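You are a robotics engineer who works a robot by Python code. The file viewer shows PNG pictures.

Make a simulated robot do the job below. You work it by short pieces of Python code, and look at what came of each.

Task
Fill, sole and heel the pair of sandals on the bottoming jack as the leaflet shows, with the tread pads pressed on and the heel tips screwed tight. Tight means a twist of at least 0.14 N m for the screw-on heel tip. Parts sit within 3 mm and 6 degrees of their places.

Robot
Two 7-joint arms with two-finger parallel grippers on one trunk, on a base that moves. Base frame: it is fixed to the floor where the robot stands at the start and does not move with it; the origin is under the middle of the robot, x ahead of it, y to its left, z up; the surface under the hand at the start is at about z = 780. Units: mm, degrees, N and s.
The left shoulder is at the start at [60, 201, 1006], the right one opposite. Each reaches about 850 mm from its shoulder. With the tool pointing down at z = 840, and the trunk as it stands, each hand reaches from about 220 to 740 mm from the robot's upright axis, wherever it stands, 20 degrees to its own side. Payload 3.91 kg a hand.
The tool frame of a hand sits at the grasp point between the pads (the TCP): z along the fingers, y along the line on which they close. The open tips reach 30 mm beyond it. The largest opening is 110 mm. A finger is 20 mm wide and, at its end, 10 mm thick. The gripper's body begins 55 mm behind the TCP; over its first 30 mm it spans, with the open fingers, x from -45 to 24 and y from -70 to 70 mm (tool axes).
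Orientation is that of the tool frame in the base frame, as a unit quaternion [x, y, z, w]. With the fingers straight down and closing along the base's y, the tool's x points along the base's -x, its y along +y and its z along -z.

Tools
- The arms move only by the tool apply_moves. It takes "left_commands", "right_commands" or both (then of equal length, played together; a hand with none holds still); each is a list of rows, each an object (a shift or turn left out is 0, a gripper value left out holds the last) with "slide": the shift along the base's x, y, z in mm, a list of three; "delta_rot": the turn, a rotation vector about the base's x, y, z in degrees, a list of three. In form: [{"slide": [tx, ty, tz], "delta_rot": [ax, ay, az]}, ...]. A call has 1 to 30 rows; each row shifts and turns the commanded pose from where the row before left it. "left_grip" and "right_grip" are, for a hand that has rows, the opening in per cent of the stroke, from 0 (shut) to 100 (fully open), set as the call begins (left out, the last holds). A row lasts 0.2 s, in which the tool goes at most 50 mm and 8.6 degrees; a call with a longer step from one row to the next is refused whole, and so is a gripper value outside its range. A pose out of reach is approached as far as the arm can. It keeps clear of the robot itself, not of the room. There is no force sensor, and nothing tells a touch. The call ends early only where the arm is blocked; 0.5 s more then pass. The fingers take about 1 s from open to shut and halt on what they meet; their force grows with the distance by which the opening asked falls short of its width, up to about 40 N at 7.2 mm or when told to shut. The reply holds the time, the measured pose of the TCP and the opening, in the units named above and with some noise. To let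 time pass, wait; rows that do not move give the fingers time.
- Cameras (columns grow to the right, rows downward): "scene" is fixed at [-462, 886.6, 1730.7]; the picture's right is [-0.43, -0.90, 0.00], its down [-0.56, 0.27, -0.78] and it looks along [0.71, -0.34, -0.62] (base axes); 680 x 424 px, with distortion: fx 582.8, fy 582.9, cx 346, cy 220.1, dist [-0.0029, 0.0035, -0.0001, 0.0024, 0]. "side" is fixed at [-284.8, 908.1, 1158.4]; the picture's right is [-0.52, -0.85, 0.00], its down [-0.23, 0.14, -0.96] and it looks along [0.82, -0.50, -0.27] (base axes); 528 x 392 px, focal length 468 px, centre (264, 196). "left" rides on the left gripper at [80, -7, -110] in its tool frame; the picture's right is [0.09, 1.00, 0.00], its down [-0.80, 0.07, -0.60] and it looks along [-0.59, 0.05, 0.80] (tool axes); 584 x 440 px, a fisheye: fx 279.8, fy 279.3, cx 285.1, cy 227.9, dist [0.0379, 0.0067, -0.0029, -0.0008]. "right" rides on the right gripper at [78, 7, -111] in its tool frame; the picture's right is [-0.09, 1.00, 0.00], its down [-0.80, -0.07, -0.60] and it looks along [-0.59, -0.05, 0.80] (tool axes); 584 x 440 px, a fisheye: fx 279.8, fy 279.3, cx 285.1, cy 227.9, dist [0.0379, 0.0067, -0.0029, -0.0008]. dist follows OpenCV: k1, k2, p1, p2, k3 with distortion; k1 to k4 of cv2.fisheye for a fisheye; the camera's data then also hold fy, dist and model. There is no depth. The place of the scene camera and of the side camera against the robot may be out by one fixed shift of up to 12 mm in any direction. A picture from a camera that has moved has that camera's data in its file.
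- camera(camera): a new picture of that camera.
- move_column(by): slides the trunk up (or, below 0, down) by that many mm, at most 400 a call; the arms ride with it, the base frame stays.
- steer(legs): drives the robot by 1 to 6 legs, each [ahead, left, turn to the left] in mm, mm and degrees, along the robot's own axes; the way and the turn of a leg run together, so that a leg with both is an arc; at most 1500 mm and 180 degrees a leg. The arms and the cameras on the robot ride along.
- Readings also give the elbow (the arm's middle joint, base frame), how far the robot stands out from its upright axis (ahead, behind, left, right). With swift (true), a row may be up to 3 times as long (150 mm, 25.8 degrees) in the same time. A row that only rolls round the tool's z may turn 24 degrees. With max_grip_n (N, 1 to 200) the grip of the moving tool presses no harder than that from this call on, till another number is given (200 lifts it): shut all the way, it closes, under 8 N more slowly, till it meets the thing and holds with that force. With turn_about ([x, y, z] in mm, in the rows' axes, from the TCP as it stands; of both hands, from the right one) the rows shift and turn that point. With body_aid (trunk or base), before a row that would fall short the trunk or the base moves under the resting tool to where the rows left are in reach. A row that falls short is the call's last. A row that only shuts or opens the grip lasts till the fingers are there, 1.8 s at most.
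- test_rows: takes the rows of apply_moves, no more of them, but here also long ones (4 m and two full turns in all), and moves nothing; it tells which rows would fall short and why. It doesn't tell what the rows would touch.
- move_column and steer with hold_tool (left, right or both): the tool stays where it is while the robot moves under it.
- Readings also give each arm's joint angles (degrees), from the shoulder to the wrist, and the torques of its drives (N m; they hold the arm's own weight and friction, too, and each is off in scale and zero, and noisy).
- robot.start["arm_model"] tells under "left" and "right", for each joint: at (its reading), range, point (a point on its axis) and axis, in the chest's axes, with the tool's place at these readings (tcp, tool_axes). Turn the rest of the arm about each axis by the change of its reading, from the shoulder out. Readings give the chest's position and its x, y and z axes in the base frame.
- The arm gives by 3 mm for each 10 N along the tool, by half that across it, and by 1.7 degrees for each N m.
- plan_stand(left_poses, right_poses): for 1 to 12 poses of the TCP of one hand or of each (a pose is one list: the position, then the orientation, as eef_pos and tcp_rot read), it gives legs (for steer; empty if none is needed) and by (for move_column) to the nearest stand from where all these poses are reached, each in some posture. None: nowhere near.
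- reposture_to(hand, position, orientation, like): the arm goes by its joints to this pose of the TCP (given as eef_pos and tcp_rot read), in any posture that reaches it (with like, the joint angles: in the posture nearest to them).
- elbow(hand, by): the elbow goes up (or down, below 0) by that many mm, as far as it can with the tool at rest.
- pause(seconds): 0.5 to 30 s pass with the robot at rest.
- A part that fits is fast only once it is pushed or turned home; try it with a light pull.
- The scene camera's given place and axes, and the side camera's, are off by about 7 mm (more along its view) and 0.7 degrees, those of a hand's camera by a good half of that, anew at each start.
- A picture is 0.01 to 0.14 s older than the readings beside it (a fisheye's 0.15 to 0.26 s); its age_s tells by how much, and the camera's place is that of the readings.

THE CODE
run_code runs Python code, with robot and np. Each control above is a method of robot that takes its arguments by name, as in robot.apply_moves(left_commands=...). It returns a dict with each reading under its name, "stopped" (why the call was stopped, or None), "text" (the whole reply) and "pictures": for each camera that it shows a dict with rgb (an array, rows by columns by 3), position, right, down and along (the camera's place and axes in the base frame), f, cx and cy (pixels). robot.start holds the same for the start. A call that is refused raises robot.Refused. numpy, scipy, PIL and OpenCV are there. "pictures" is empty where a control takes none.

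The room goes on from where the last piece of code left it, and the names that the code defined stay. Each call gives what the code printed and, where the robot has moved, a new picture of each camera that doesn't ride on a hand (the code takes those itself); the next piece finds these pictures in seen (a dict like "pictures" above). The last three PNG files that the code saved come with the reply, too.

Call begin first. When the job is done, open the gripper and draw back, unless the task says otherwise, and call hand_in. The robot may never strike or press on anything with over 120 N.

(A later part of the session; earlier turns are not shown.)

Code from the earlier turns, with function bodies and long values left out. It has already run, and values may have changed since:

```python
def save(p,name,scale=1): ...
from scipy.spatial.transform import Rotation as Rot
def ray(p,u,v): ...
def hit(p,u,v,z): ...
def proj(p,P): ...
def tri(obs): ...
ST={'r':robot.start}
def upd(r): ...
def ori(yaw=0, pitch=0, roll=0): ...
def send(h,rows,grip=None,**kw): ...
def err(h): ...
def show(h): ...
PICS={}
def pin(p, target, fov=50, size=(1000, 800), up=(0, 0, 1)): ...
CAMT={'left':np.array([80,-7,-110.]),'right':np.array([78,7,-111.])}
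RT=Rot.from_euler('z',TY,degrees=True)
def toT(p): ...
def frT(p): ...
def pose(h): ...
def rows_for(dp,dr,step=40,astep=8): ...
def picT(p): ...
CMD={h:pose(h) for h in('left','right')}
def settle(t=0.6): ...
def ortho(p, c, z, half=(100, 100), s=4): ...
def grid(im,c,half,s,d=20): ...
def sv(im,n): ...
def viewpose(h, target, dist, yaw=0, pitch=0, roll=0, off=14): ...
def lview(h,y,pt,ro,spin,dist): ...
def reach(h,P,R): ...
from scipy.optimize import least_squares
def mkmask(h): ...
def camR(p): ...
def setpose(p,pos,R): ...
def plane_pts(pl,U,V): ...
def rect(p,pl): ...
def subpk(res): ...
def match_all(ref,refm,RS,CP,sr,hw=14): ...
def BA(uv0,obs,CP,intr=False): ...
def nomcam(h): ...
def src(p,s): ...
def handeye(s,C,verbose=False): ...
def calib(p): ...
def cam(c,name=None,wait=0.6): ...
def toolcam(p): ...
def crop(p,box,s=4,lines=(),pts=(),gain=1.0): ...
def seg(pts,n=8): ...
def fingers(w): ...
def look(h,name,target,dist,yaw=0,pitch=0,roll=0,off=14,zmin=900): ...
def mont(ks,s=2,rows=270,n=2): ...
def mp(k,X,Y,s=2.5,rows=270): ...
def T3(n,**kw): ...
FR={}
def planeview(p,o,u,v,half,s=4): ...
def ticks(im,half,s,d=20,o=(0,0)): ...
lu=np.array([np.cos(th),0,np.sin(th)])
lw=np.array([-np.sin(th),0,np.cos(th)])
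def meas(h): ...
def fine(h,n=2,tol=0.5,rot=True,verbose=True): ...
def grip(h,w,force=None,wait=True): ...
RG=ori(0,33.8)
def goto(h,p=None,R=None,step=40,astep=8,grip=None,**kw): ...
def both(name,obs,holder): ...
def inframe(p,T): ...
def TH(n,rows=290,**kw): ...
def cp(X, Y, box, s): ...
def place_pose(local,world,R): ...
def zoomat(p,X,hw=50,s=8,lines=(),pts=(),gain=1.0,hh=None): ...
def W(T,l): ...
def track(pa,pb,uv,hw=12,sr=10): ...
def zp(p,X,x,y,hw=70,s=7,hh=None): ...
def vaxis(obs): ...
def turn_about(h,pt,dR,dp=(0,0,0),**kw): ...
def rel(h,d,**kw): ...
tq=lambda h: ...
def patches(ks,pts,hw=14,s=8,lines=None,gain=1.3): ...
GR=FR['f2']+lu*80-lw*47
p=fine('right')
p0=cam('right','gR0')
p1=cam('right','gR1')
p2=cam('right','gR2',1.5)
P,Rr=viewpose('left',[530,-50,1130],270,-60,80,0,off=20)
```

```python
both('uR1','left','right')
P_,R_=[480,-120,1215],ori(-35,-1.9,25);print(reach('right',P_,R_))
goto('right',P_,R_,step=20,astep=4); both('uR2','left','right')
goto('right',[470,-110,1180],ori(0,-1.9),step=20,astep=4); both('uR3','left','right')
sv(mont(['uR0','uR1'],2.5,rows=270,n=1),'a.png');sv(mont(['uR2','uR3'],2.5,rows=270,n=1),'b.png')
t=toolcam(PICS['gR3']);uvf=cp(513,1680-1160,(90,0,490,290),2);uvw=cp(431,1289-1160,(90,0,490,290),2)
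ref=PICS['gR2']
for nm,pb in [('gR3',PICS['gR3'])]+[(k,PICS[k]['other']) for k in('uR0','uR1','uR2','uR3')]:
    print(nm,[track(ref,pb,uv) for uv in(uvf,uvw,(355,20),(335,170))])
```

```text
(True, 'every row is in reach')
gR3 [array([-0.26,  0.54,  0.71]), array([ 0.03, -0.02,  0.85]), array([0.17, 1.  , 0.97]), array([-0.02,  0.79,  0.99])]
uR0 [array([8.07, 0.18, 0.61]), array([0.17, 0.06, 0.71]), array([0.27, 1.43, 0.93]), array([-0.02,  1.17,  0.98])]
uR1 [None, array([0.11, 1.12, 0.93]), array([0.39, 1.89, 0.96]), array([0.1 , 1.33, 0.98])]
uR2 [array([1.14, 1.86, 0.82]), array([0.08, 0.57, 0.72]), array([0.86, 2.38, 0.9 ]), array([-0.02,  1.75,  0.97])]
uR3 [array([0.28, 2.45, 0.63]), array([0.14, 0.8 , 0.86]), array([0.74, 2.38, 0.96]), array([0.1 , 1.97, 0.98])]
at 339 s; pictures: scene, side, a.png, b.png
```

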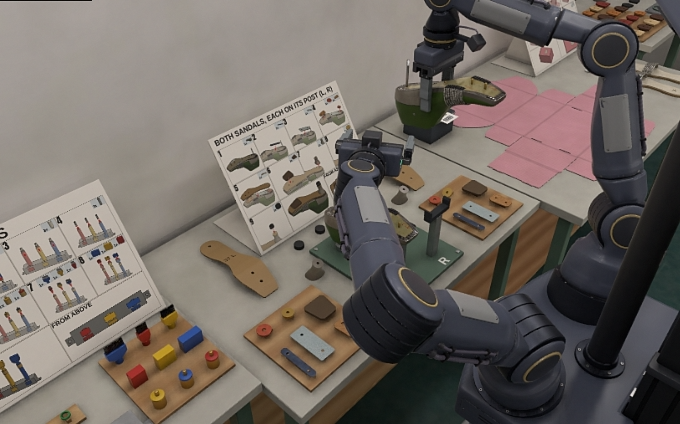

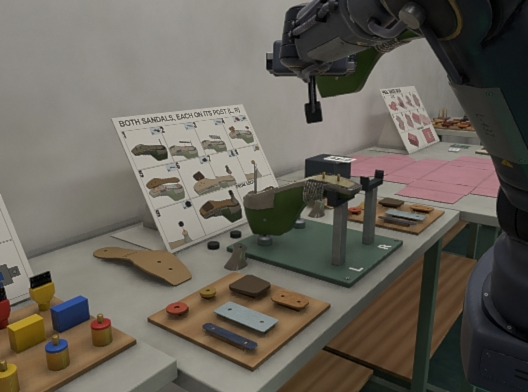

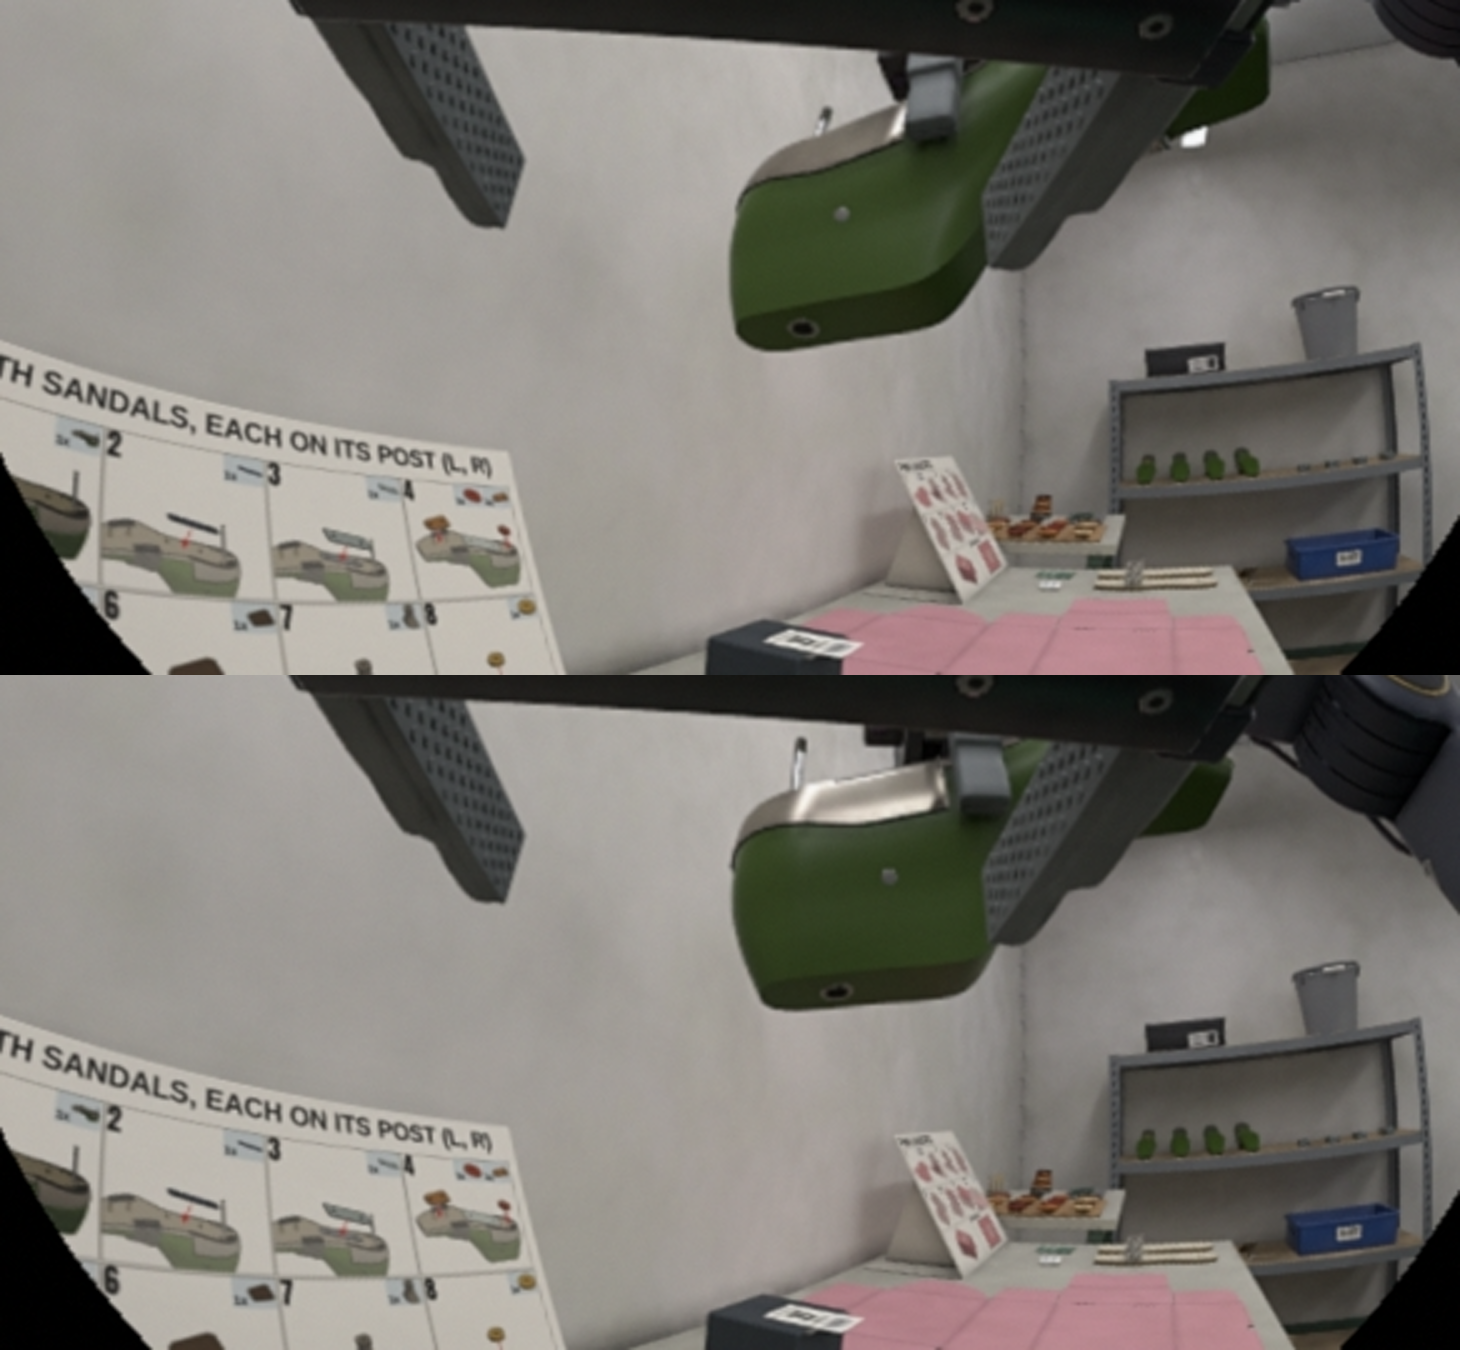

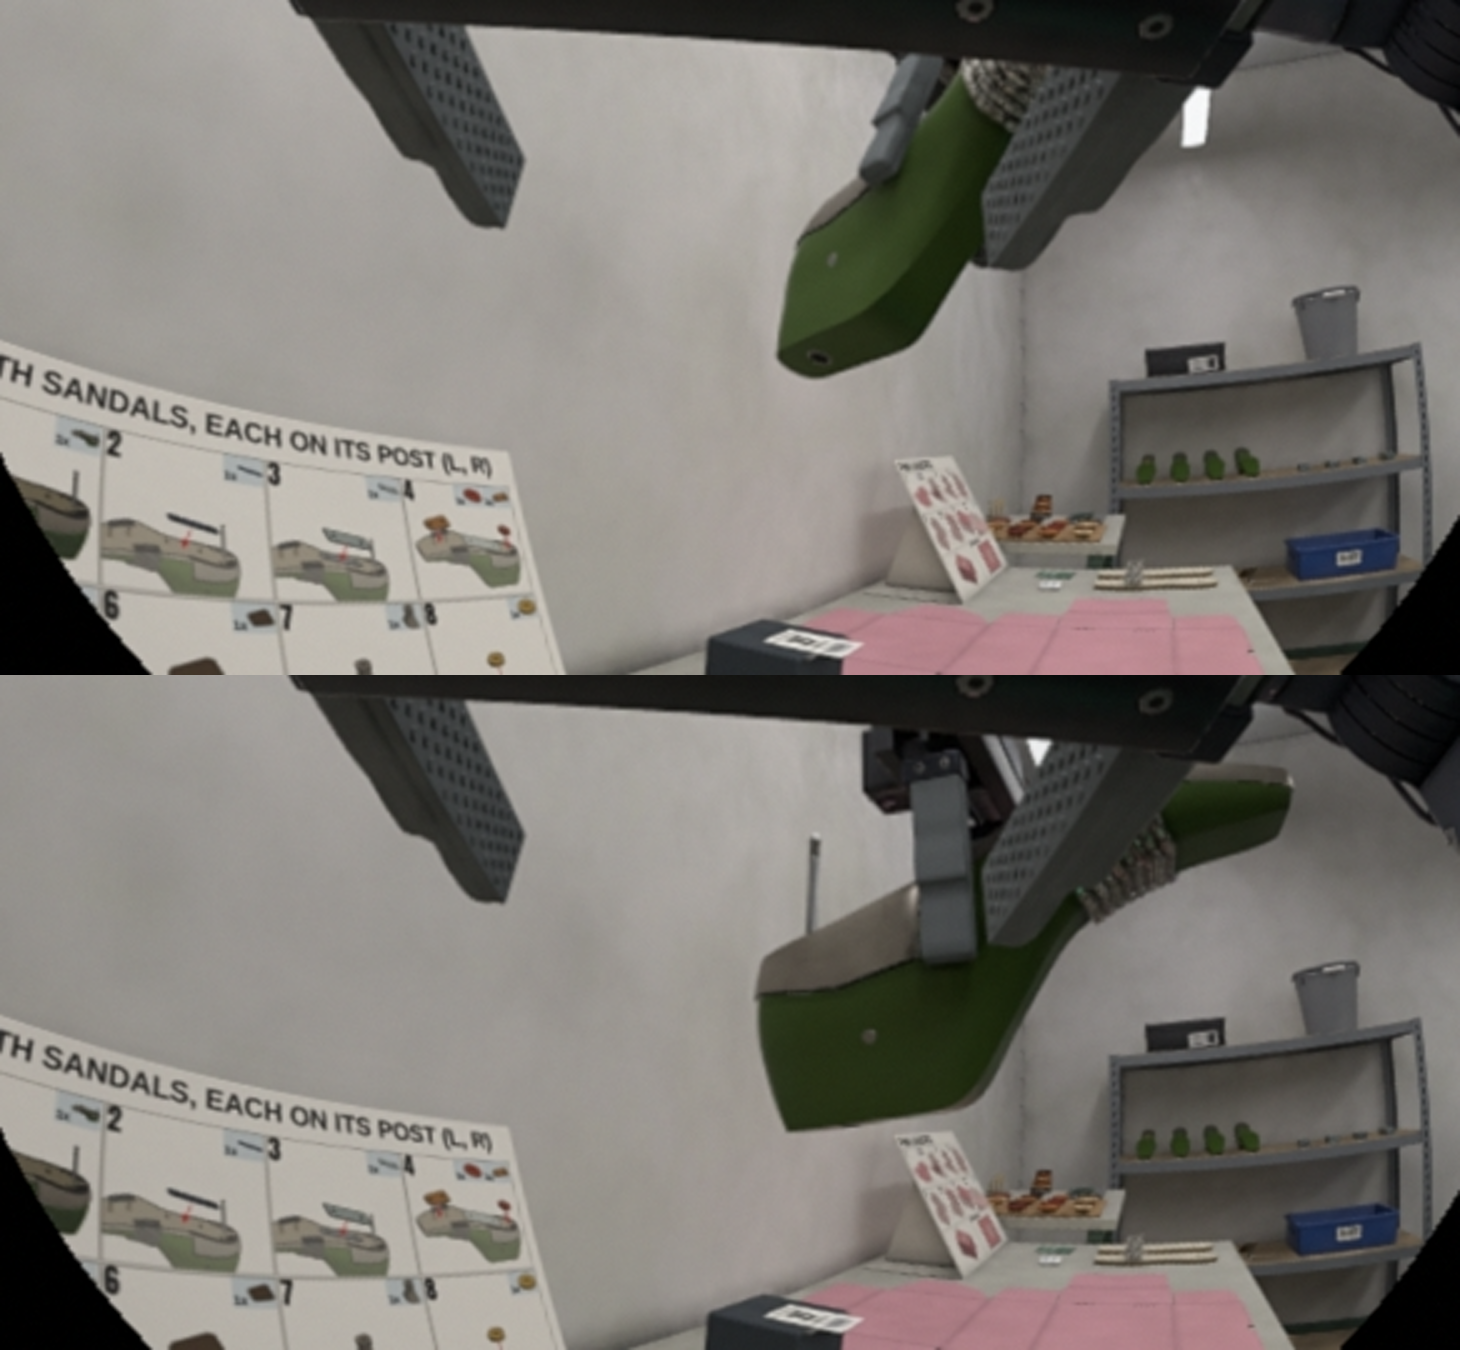

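```python
holeR=TH('hole',270,uR0=(803,328),uR1=(837,992),uR2=(818,357))
rodR=TH('rod',270,uR0=(826,110),uR1=(800,741),uR3=(815,835))
dotR=TH('dot',270,uR0=(842,214),uR1=(889,876),uR2=(831,259),uR3=(869,1036))
f2R=hit(t,uvf[0],uvf[1]+1.7,-47.3);w1R=hit(t,uvw[0],uvw[1]+.6,-25.3);print(f2R,w1R,rodR-f2R,holeR-f2R)
goto('left',CMD['left'][0]+[-20,110,10])
r=upd(robot.reposture_to(hand='left',position=frT([430,260,1130]).tolist(),orientation=(RT*ori(-20,20)).as_quat().tolist(),like=[30,10,15,85,-15,75,0]))
settle(); CMD['left']=pose('left'); show('left')
```

```text
hole [-55.54  -1.46  94.21] [[0.9, -0.3], [-0.5, -0.1], [-0.4, 0.3]]
rod [-78.34  -3.53 -48.75] [[0.1, -0.1], [0.2, 0.3], [-0.3, -0.1]]
dot [-38.08  21.94  56.77] [[1.2, -0.2], [-0.5, -0.4], [-0.4, 0.5], [-0.3, 0.0]]
[ 78.36  -3.33 -47.3 ] [ 17.36  -2.76 -25.3 ] [-156.71   -0.2    -1.45] [-133.9     1.86  141.51]
left p [ 429.83  259.28 1129.4 ] err [0. 0. 0.] [0. 0. 0.] w 110.1 q [7.6, -1.7, 13.6, 93.8, -14.6, 70.5, -14.7]
at 345 s; pictures: scene, side
```

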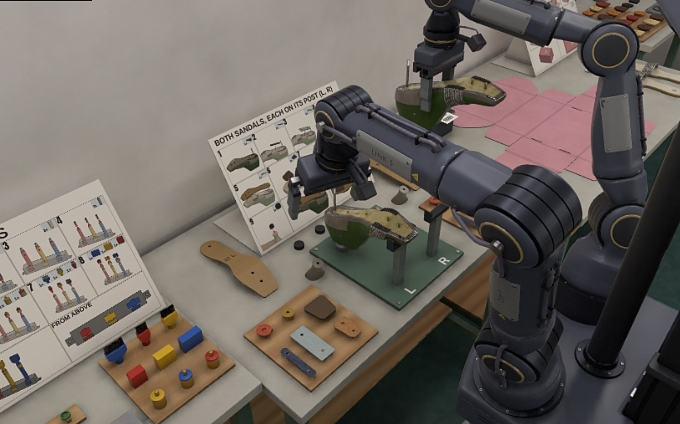

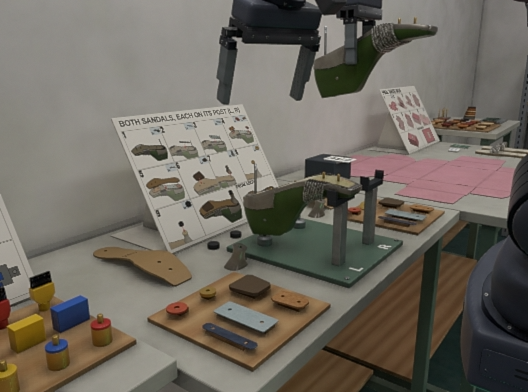

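```python
SPR=np.array([578.2,-69.9,839.5]);RR=ori(0,-0.8)
PR_=place_pose(holeR,SPR,RR);print(PR_)
goto('right',PR_+[0,0,130],RR,step=20,astep=3)
goto('right',PR_+[0,0,8],RR,step=15); pa=fine('right',2)
d0=track(PICS['uR1']['other'],pa,(335,170));d1=track(PICS['uR1']['other'],pa,(355,20));print('creep',d0,d1)
Ts=[pa['T'][0]-CMD['right'][0]]
for dz in(-2,-2):
    rel('right',[0,0,dz]); pa=cam('right'); Ts.append(pa['T'][0]-CMD['right'][0]); print(Ts[-1],tq('right'))
sv(crop(pa,(0,0,584,290),2.5)[::-1,::-1].copy(),'a.png')
```

```text
[523.98 -68.44 934.48]
right fine err [1.42 0.39 1.05] [ 0.15  0.04 -0.07]
creep None None
[1.06 0.6  0.93] [ -6.09 -14.62   2.43  -5.09   0.22   0.08   0.  ]
[1.66 0.28 0.98] [ -6.46 -14.83   2.35  -4.97   0.32   0.23  -0.01]
at 354 s; pictures: scene, side, a.png
```

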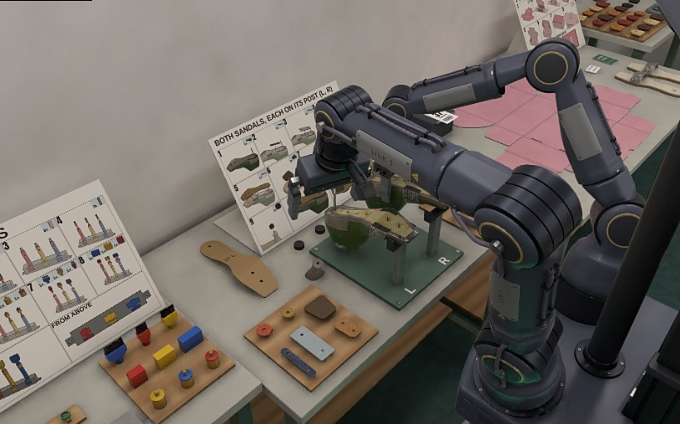

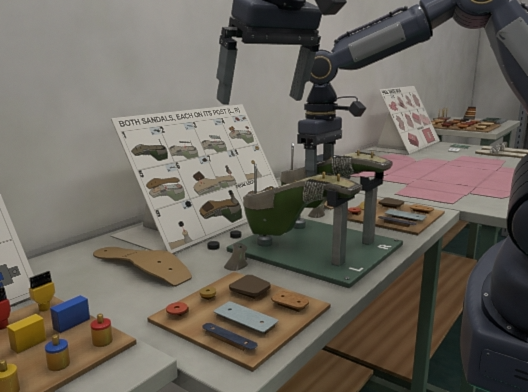

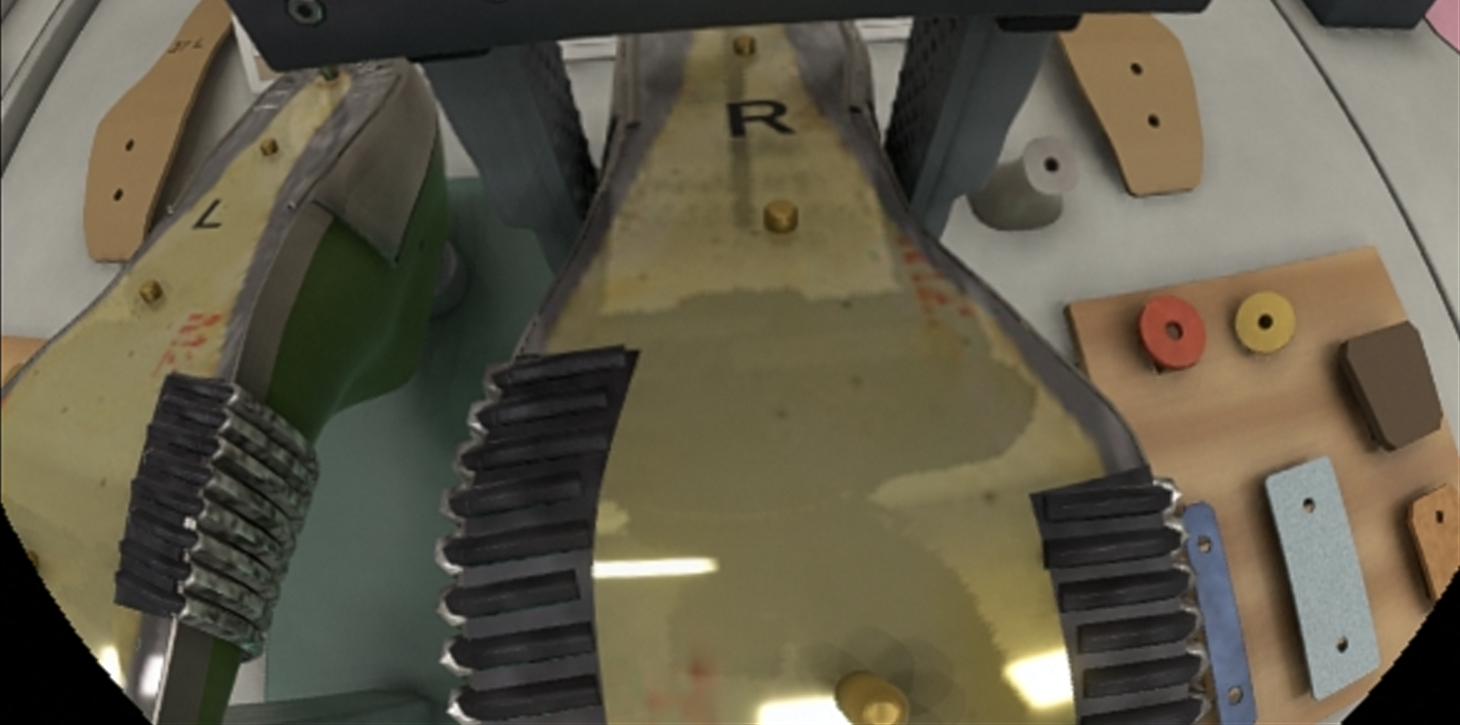

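```python
print(pa['w'],PICS['uR3']['other']['w'])
rel('right',[0,0,25],step=5); pb=cam('right','gR4'); print(pb['w'],tq('right'))
print([track(pa,pb,uv) for uv in((272,205),(280,243),(365,10+14),(335,145))])
sv(np.vstack([crop(q,(90,0,490,290),2.5)[::-1,::-1] for q in(PICS['uR3']['other'],pb)]),'a.png')
```

```text
58.9 59.7
58.9 [ -6.48 -14.84   2.08  -5.25   0.14   0.05   0.01]
[array([0.01, 0.  , 0.98]), array([-0.03, -0.03,  0.98]), array([-0.01, -0.  ,  0.96]), array([-0.  , -0.05,  1.  ])]
at 356 s; pictures: scene, side, a.png
```

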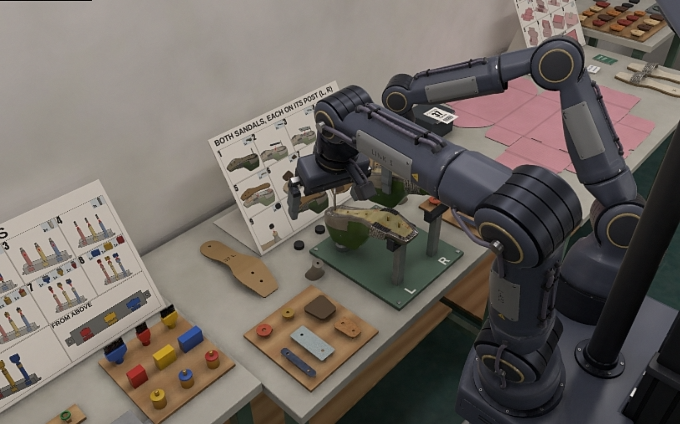

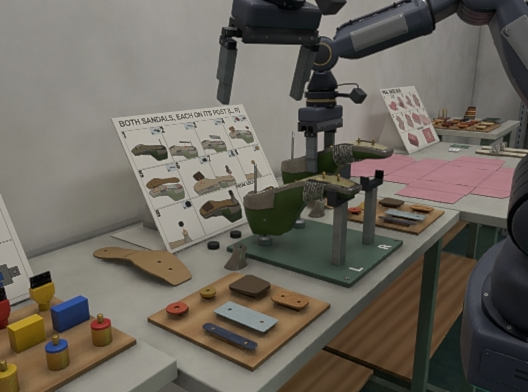

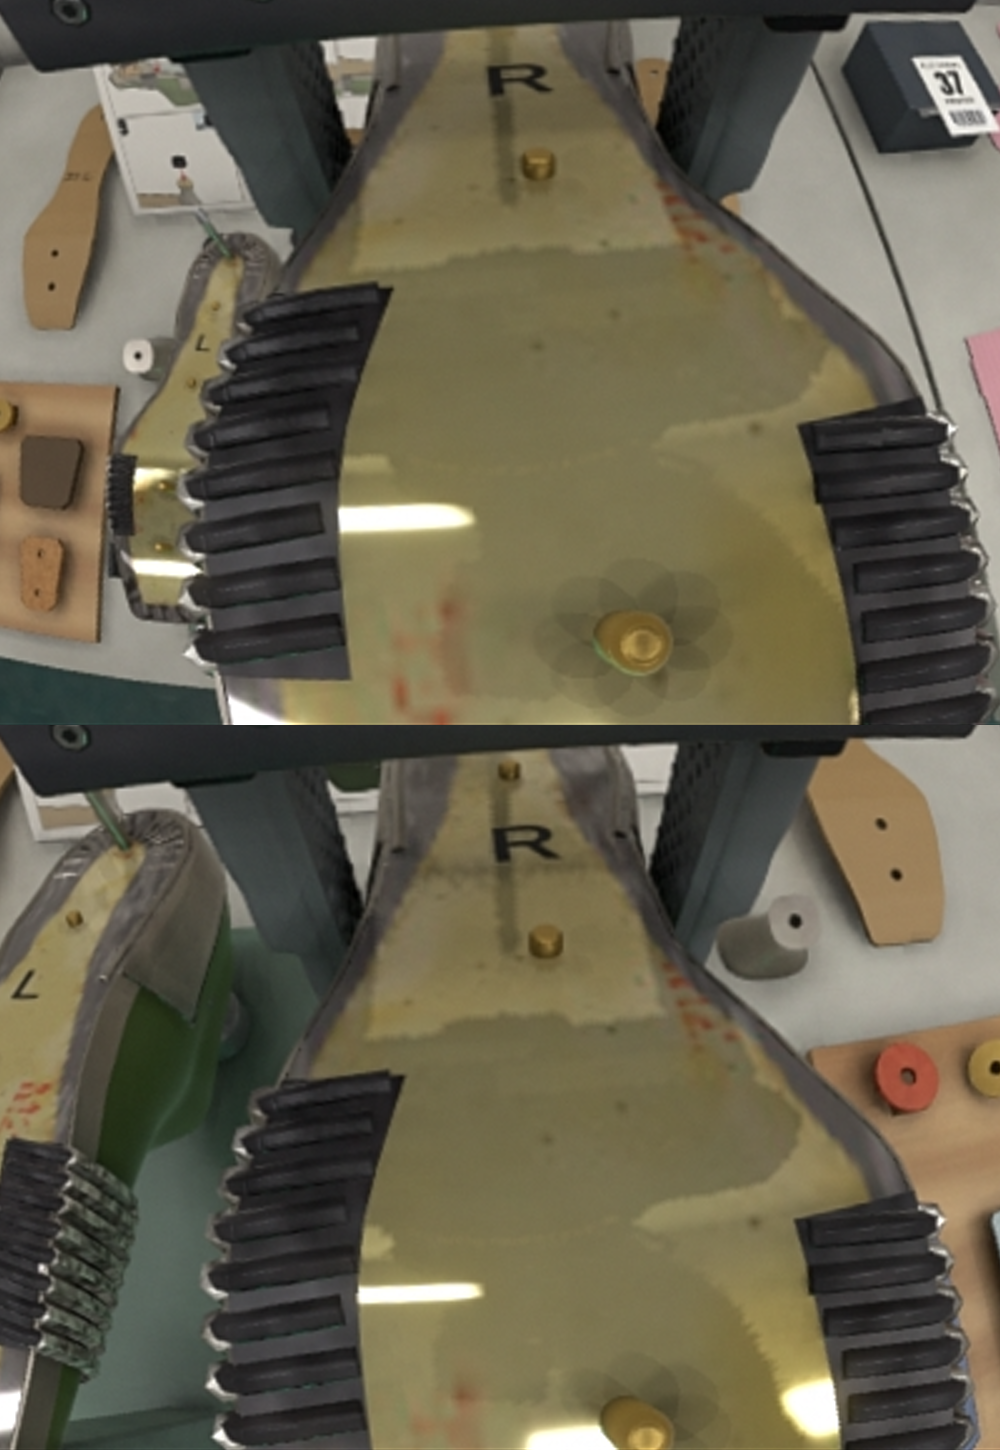

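```python
goto('right',[520,-70,1030],step=10);goto('right',[520,-130,1060],step=10)
P,Rr=viewpose('left',[540,-130,1050],290,-75,60,0,off=20);print(P,P+Rr.apply(CAMT['left']),reach('left',P,Rr))
goto('left',P+[0,60,20],Rr);goto('left',P,Rr); show('left')
both('vR0','left','right')
P,Rr=viewpose('left',[540,-130,1050],330,-45,58,0,off=20);print(P,P+Rr.apply(CAMT['left']),reach('left',P,Rr))
goto('left',P,Rr);both('vR1','left','right')
sv(mont(['vR0','vR1'],2.5,rows=270,n=1),'a.png')
print([track(pa,PICS['vR1']['other'],uv) for uv in((272,205),(280,243),(365,10+14),(335,145))])
```

```text
[ 507.85   17.02 1114.64] [ 466.08  145.86 1100.36] (True, 'every row is in reach')
left p [ 507.83   19.74 1115.  ] err [-0.02  2.72  0.36] [-0.05 -0.03  0.45] w 110.1 q [4.9, 21.8, 22.5, 92.2, 34.0, 47.4, -82.1]
[ 412.64    7.26 1128.16] [ 311.75   98.25 1118.61] (True, 'every row is in reach')
[array([ 0.01, -0.09,  0.96]), array([-0.02, -0.02,  0.98]), array([-0.41,  0.04,  0.95]), array([-0.  , -0.09,  1.  ])]
at 366 s; pictures: scene, side, a.png
```

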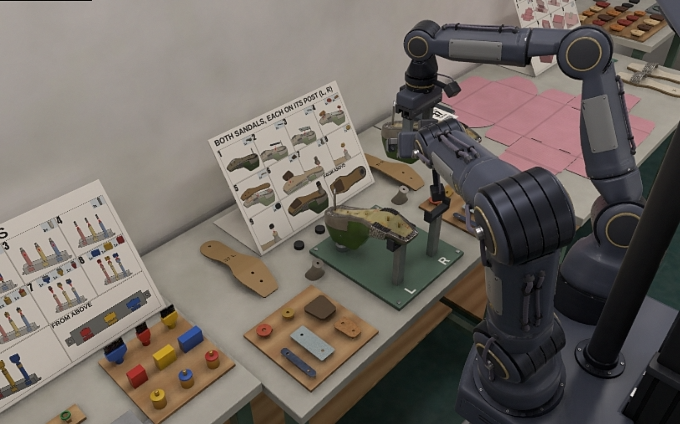

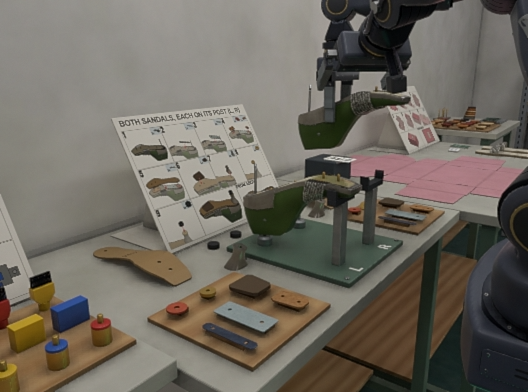

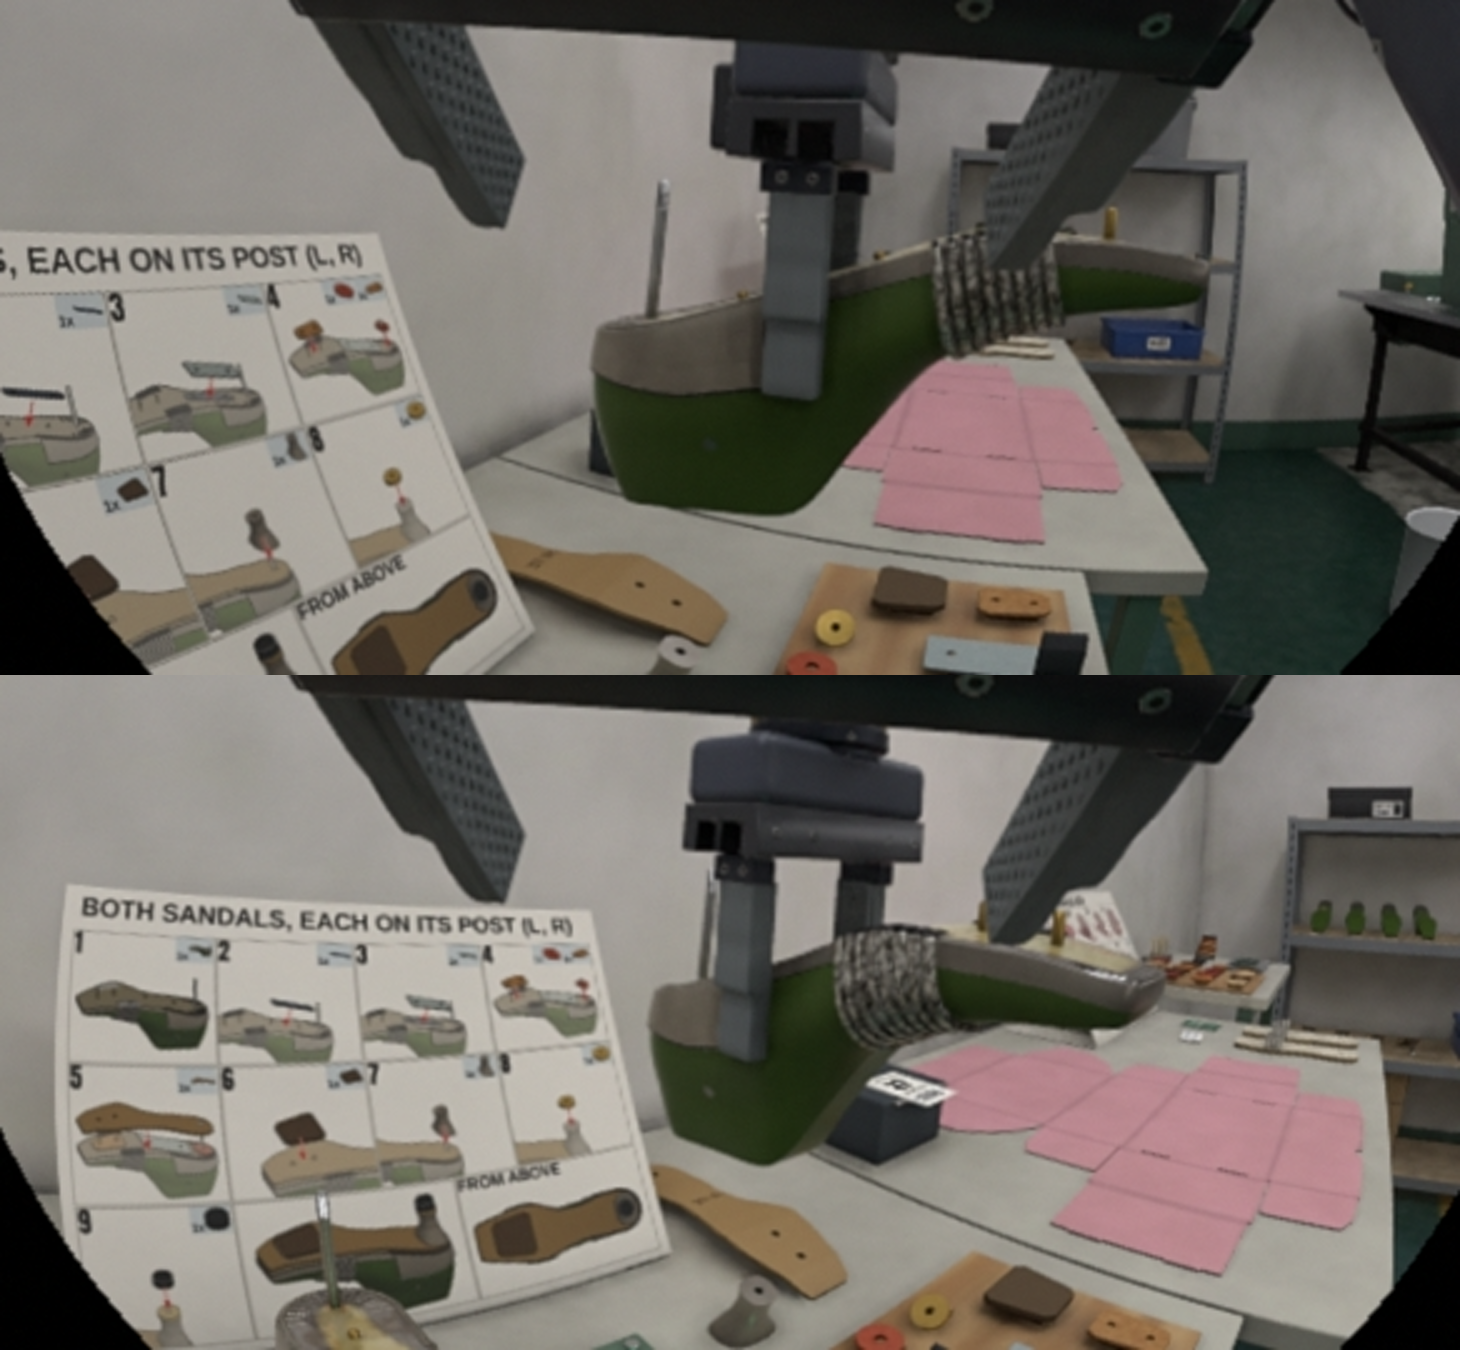

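```python
def hobs(k,x,y,rows=270):
    p,u,v=mp(k,x,y,rows=rows); return (inframe(p,p['other']['T']),u,v)
f1R=f2R+[30,0,0.6];w2R=f2R+[-116.1,0.3,45.1]
bx=(90,0,490,290);tb=toolcam(pb)
O=[(rodR,hobs('vR0',663,182)),(rodR,hobs('vR1',712,872)),(dotR,hobs('vR0',711,444)),(dotR,hobs('vR1',710,1091)),(f1R,hobs('vR0',1111,209)),(f1R,hobs('vR1',1058,912)),
   (f2R,(tb,*cp(650,1438-725,bx,2.5))),(w1R,(tb,*cp(547,936-725,bx,2.5))),(w2R,(tb,*cp(509,766-725,bx,2.5)))]
def rigid(x,P): return Rot.from_rotvec(x[3:],degrees=True).apply(P)+x[:3]
def f(x): return np.r_[np.concatenate([(proj(p,rigid(x,P))-[u,v])*np.linalg.norm(P-p['position'])/280 for P,(p,u,v) in O]),0.5*x[[1,3,5]]]
s=least_squares(f,np.zeros(6));print(s.x,s.fun)
holeR2=rigid(s.x,holeR);print(holeR2,rigid(s.x,rodR),rigid(s.x,f2R),rigid(s.x,dotR))
dRR=Rot.from_rotvec(s.x[3:],degrees=True)
```

```text
[ 5.1  -0.44  4.4  -0.48 -0.37  0.2 ] [ 0.55  0.93 -0.71  2.41  0.11 -1.71  0.3  -1.32  0.31 -0.25 -0.19  0.64  0.31  0.63  0.09  0.31 -0.95 -1.23 -0.22 -0.24  0.1 ]
[-51.05  -1.31  98.26] [-72.91  -4.65 -44.82] [ 83.78  -3.89 -42.37] [-33.42  21.85  60.74]
at 366 s; pictures: none, as the robot has not moved
```

```python
goto('left',[430,110,1140],ori(-60,72))
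goto('right',[480,-110,1200],ori(0,-0.8),step=12)
P,Rr=viewpose('left',[530,-50,1110],260,-60,76,0,off=20);print(P,P+Rr.apply(CAMT['left']))
goto('left',P,Rr); show('left')
for i,(P_,y,ro) in enumerate([([480,-110,1195],0,27),([480,-110,1195],35,20),([490,-120,1195],-35,27),([490,-120,1160],10,0)]):
    ok,tx=reach('right',P_,ori(y,-0.8,ro))
    if not ok: print(tx);continue
    goto('right',P_,ori(y,-0.8,ro),step=12,astep=3); both('uR%d'%(i+4),'left','right')
    print([track(pa,PICS['uR%d'%(i+4)]['other'],uv) for uv in((280,243),(335,145))])
goto('right',[490,-120,1160],ori(0,-0.8),step=12,astep=3)
sv(mont(['uR4','uR5'],2.5,rows=270,n=1),'a.png');sv(mont(['uR6','uR7'],2.5,rows=270,n=1),'b.png')
```

```text
[ 469.82   68.24 1133.83] [ 400.71  173.93 1082.82]
left p [ 468.16   69.22 1134.6 ] err [-1.66  0.98  0.77] [-0.16  0.26  0.1 ] w 110.1 q [-9.3, 6.0, -4.6, 113.5, 75.3, 43.7, -113.1]
[array([ 0.06, -0.05,  0.98]), array([ 0.08, -0.01,  1.  ])]
[array([ 0.08, -0.05,  0.98]), array([ 0.17, -0.01,  0.99])]
[array([ 0.07, -0.  ,  0.98]), array([0.13, 0.1 , 0.99])]
[array([ 0.09, -0.  ,  0.97]), array([0.17, 0.03, 1.  ])]
at 390 s; pictures: scene, side, a.png, b.png
```

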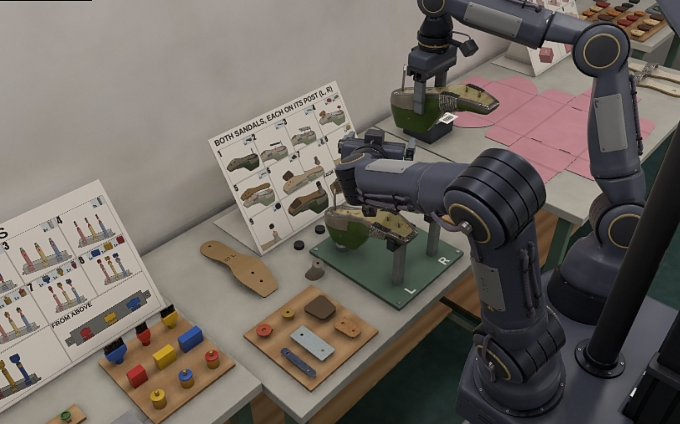

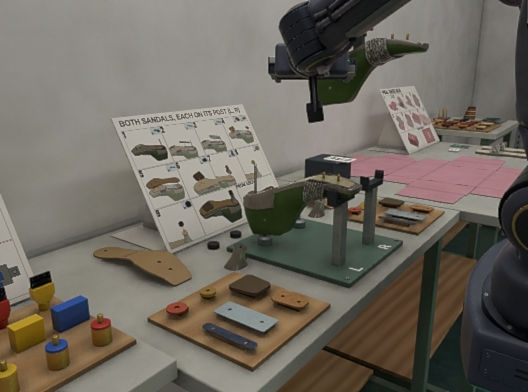

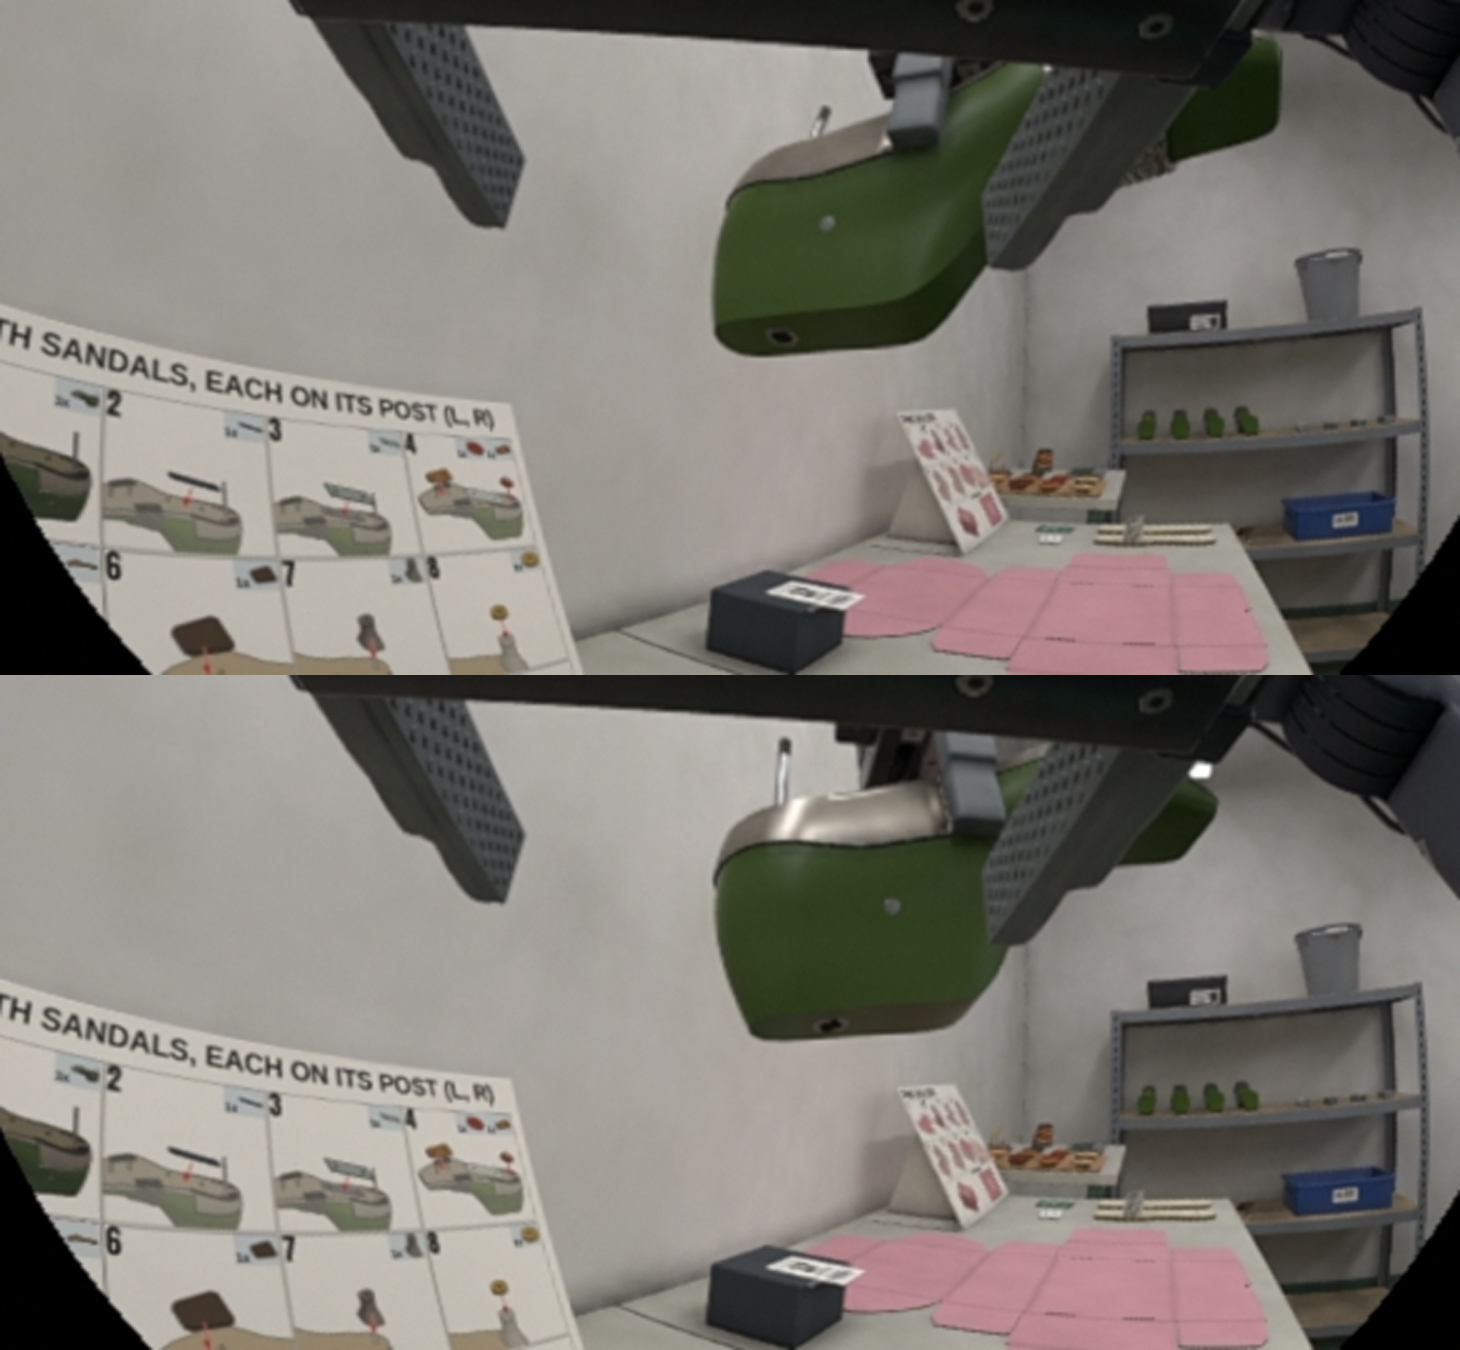

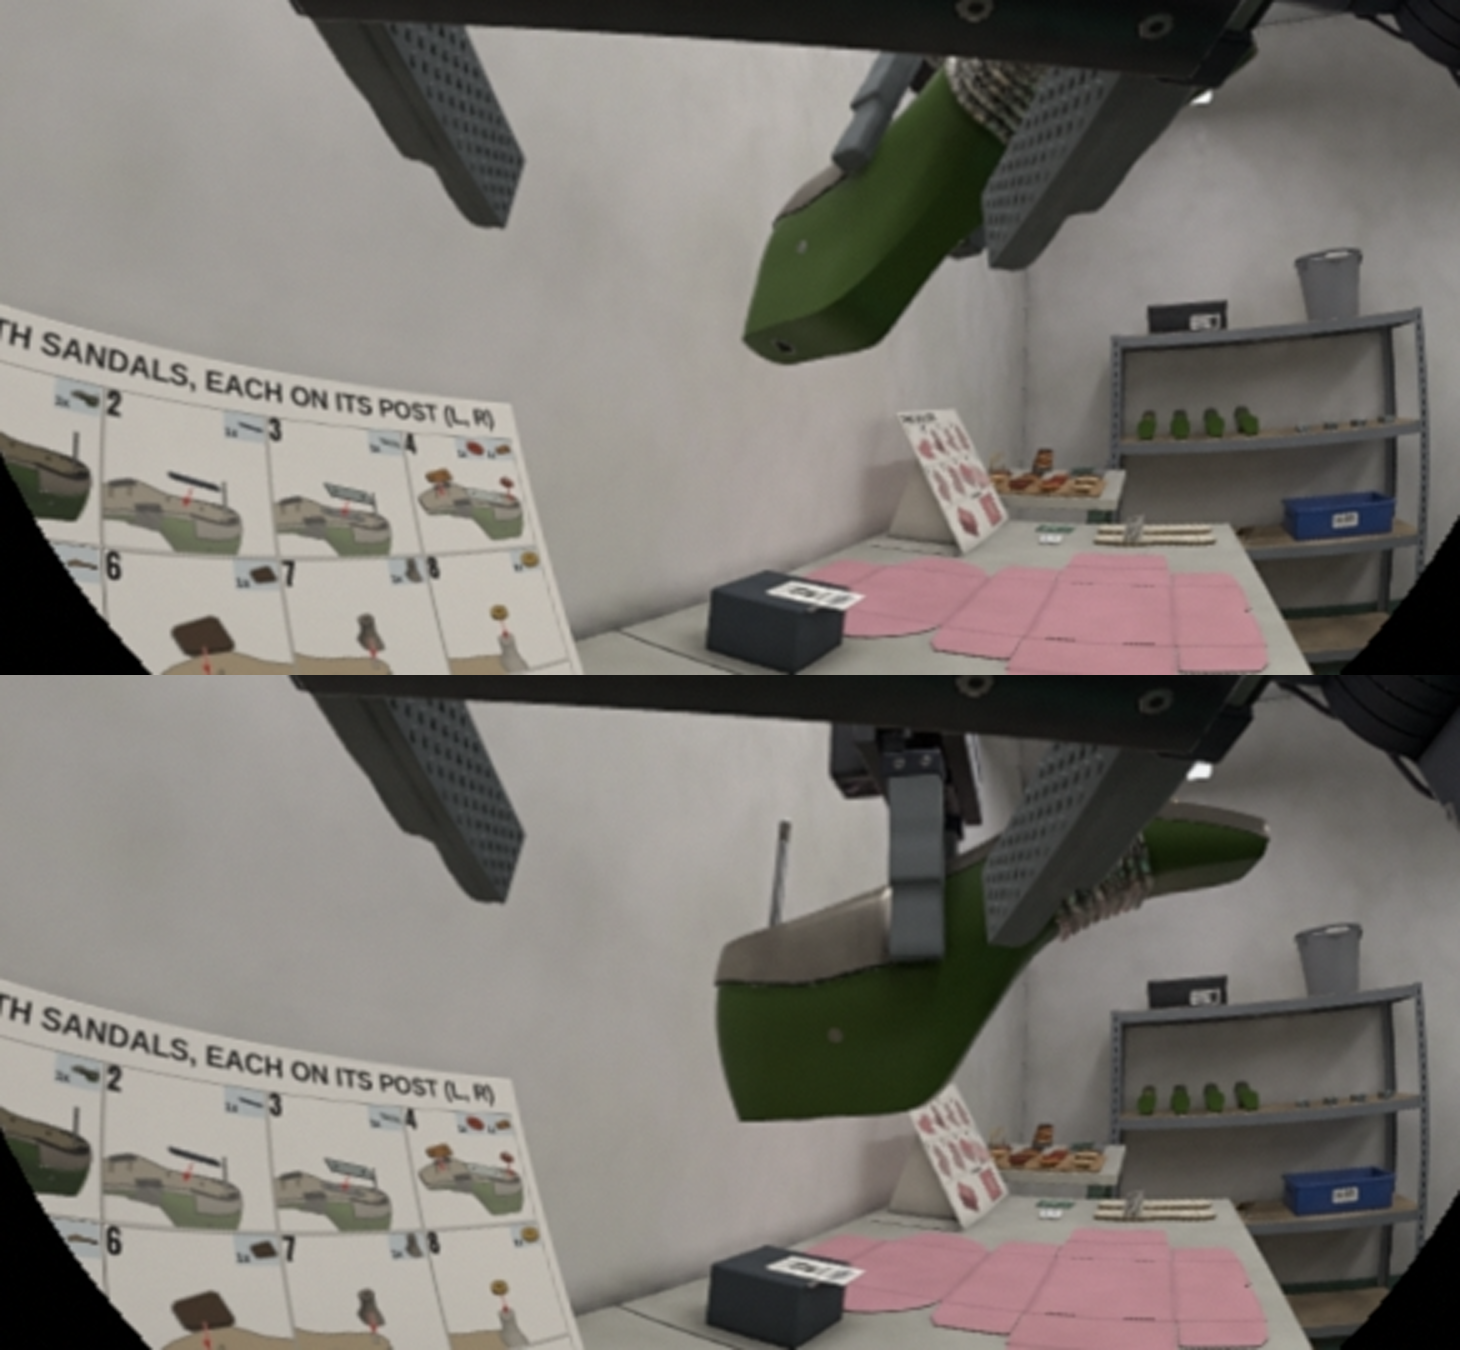

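```python
holeR3=TH('hole',270,uR4=(782,336),uR5=(831,1026),uR6=(785,346))
rodR3=TH('rod',270,uR4=(825,109),uR5=(785,741),uR7=(785,824))
dotR3=TH('dot',270,uR4=(827,223),uR5=(892,906),uR6=(802,247),uR7=(835,1036))
print(holeR3-rodR3,holeR-rodR,holeR3-dotR3,holeR-dotR)
O2=O+[(holeR,hobs('uR4',782,336)),(holeR,hobs('uR5',831,1026)),(holeR,hobs('uR6',785,346)),(rodR,hobs('uR4',825,109)),(rodR,hobs('uR5',785,741)),(rodR,hobs('uR7',785,824)),(dotR,hobs('uR4',827,223)),(dotR,hobs('uR5',892,906)),(dotR,hobs('uR6',802,247)),(dotR,hobs('uR7',835,1036))]
def f(x): return np.r_[np.concatenate([(proj(p,rigid(x,P))-[u,v])*np.linalg.norm(P-p['position'])/280 for P,(p,u,v) in O2]),0.5*x[[1,3,5]]]
s=least_squares(f,np.zeros(6),loss='soft_l1');print(s.x,s.fun,rigid(s.x,holeR))
```

```text
hole [-52.55  -1.82  98.16] [[-0.1, -0.5], [-0.1, 1.0], [0.2, -0.4]]
rod [-71.18  -2.72 -41.3 ] [[-0.0, -0.3], [-0.2, 0.2], [0.2, 0.1]]
dot [-34.28  21.85  61.26] [[0.1, -0.4], [-0.2, 0.7], [0.2, -0.4], [-0.1, 0.3]]
[ 18.63   0.9  139.46] [ 22.8    2.06 142.97] [-18.27 -23.67  36.91] [-17.46 -23.41  37.44]
[ 4.85 -0.63  4.81 -0.7  -0.57  0.47] [ 0.31  0.75 -1.24  2.23  0.61 -1.74  0.56 -1.3   0.4  -1.08  0.01 -0.19  0.44  0.79 -0.07  0.2  -1.31 -1.25 -0.67 -0.56 -1.12  0.75  0.26 -0.49 -0.17 -0.4
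  1.84  0.87  0.89  2.27 -0.32 -0.24 -0.42  0.83 -0.23 -0.29 -0.52  0.58 -0.31 -0.35  0.24] [-51.61  -1.4   98.48]
at 390 s; pictures: none, as the robot has not moved
```

```python
goto('left',[430,200,1140],ori(-30,30)); goto('left',[430,280,1130],ori(0,0))
holeR=np.array([-52.3,-1.7,98.2]);RR=ori(0,-2.0)
PR_=place_pose(holeR,SPR,RR);print(PR_)
chk=lambda p:[track(pa,p,uv) for uv in((280,243),(335,145))]
goto('right',PR_+[0,0,130],RR,step=12,astep=3); print(chk(cam('right')))
goto('right',PR_+[0,0,12],RR,step=8); p=fine('right',2);print(chk(p))
Ts=[p['T'][0]-CMD['right'][0]]
for dz in(-3,-3):
    rel('right',[0,0,dz]); p=cam('right'); Ts.append(p['T'][0]-CMD['right'][0]); print(Ts[-1],tq('right'),chk(p))
print(np.mean(Ts,0))
```

```text
[529.36 -68.2  939.47]
[array([ 0.09, -0.04,  0.98]), array([0.17, 0.01, 1.  ])]
right fine err [1.64 0.36 0.06] [-0.12  0.01 -0.44]
[array([ 0.08, -0.06,  0.99]), array([0.14, 0.  , 1.  ])]
[ 1.25  0.95 -0.12] [ -6.42 -15.53   2.27  -5.12   0.11   0.1    0.  ] [array([ 0.1 , -0.06,  0.99]), array([ 0.14, -0.  ,  1.  ])]
[ 1.5   1.49 -0.45] [ -6.32 -15.55   2.25  -5.23   0.11   0.08   0.03] [array([ 0.08, -0.04,  1.  ]), array([ 0.14, -0.01,  1.  ])]
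[ 1.46  0.93 -0.17]
at 407 s; pictures: scene, side
```

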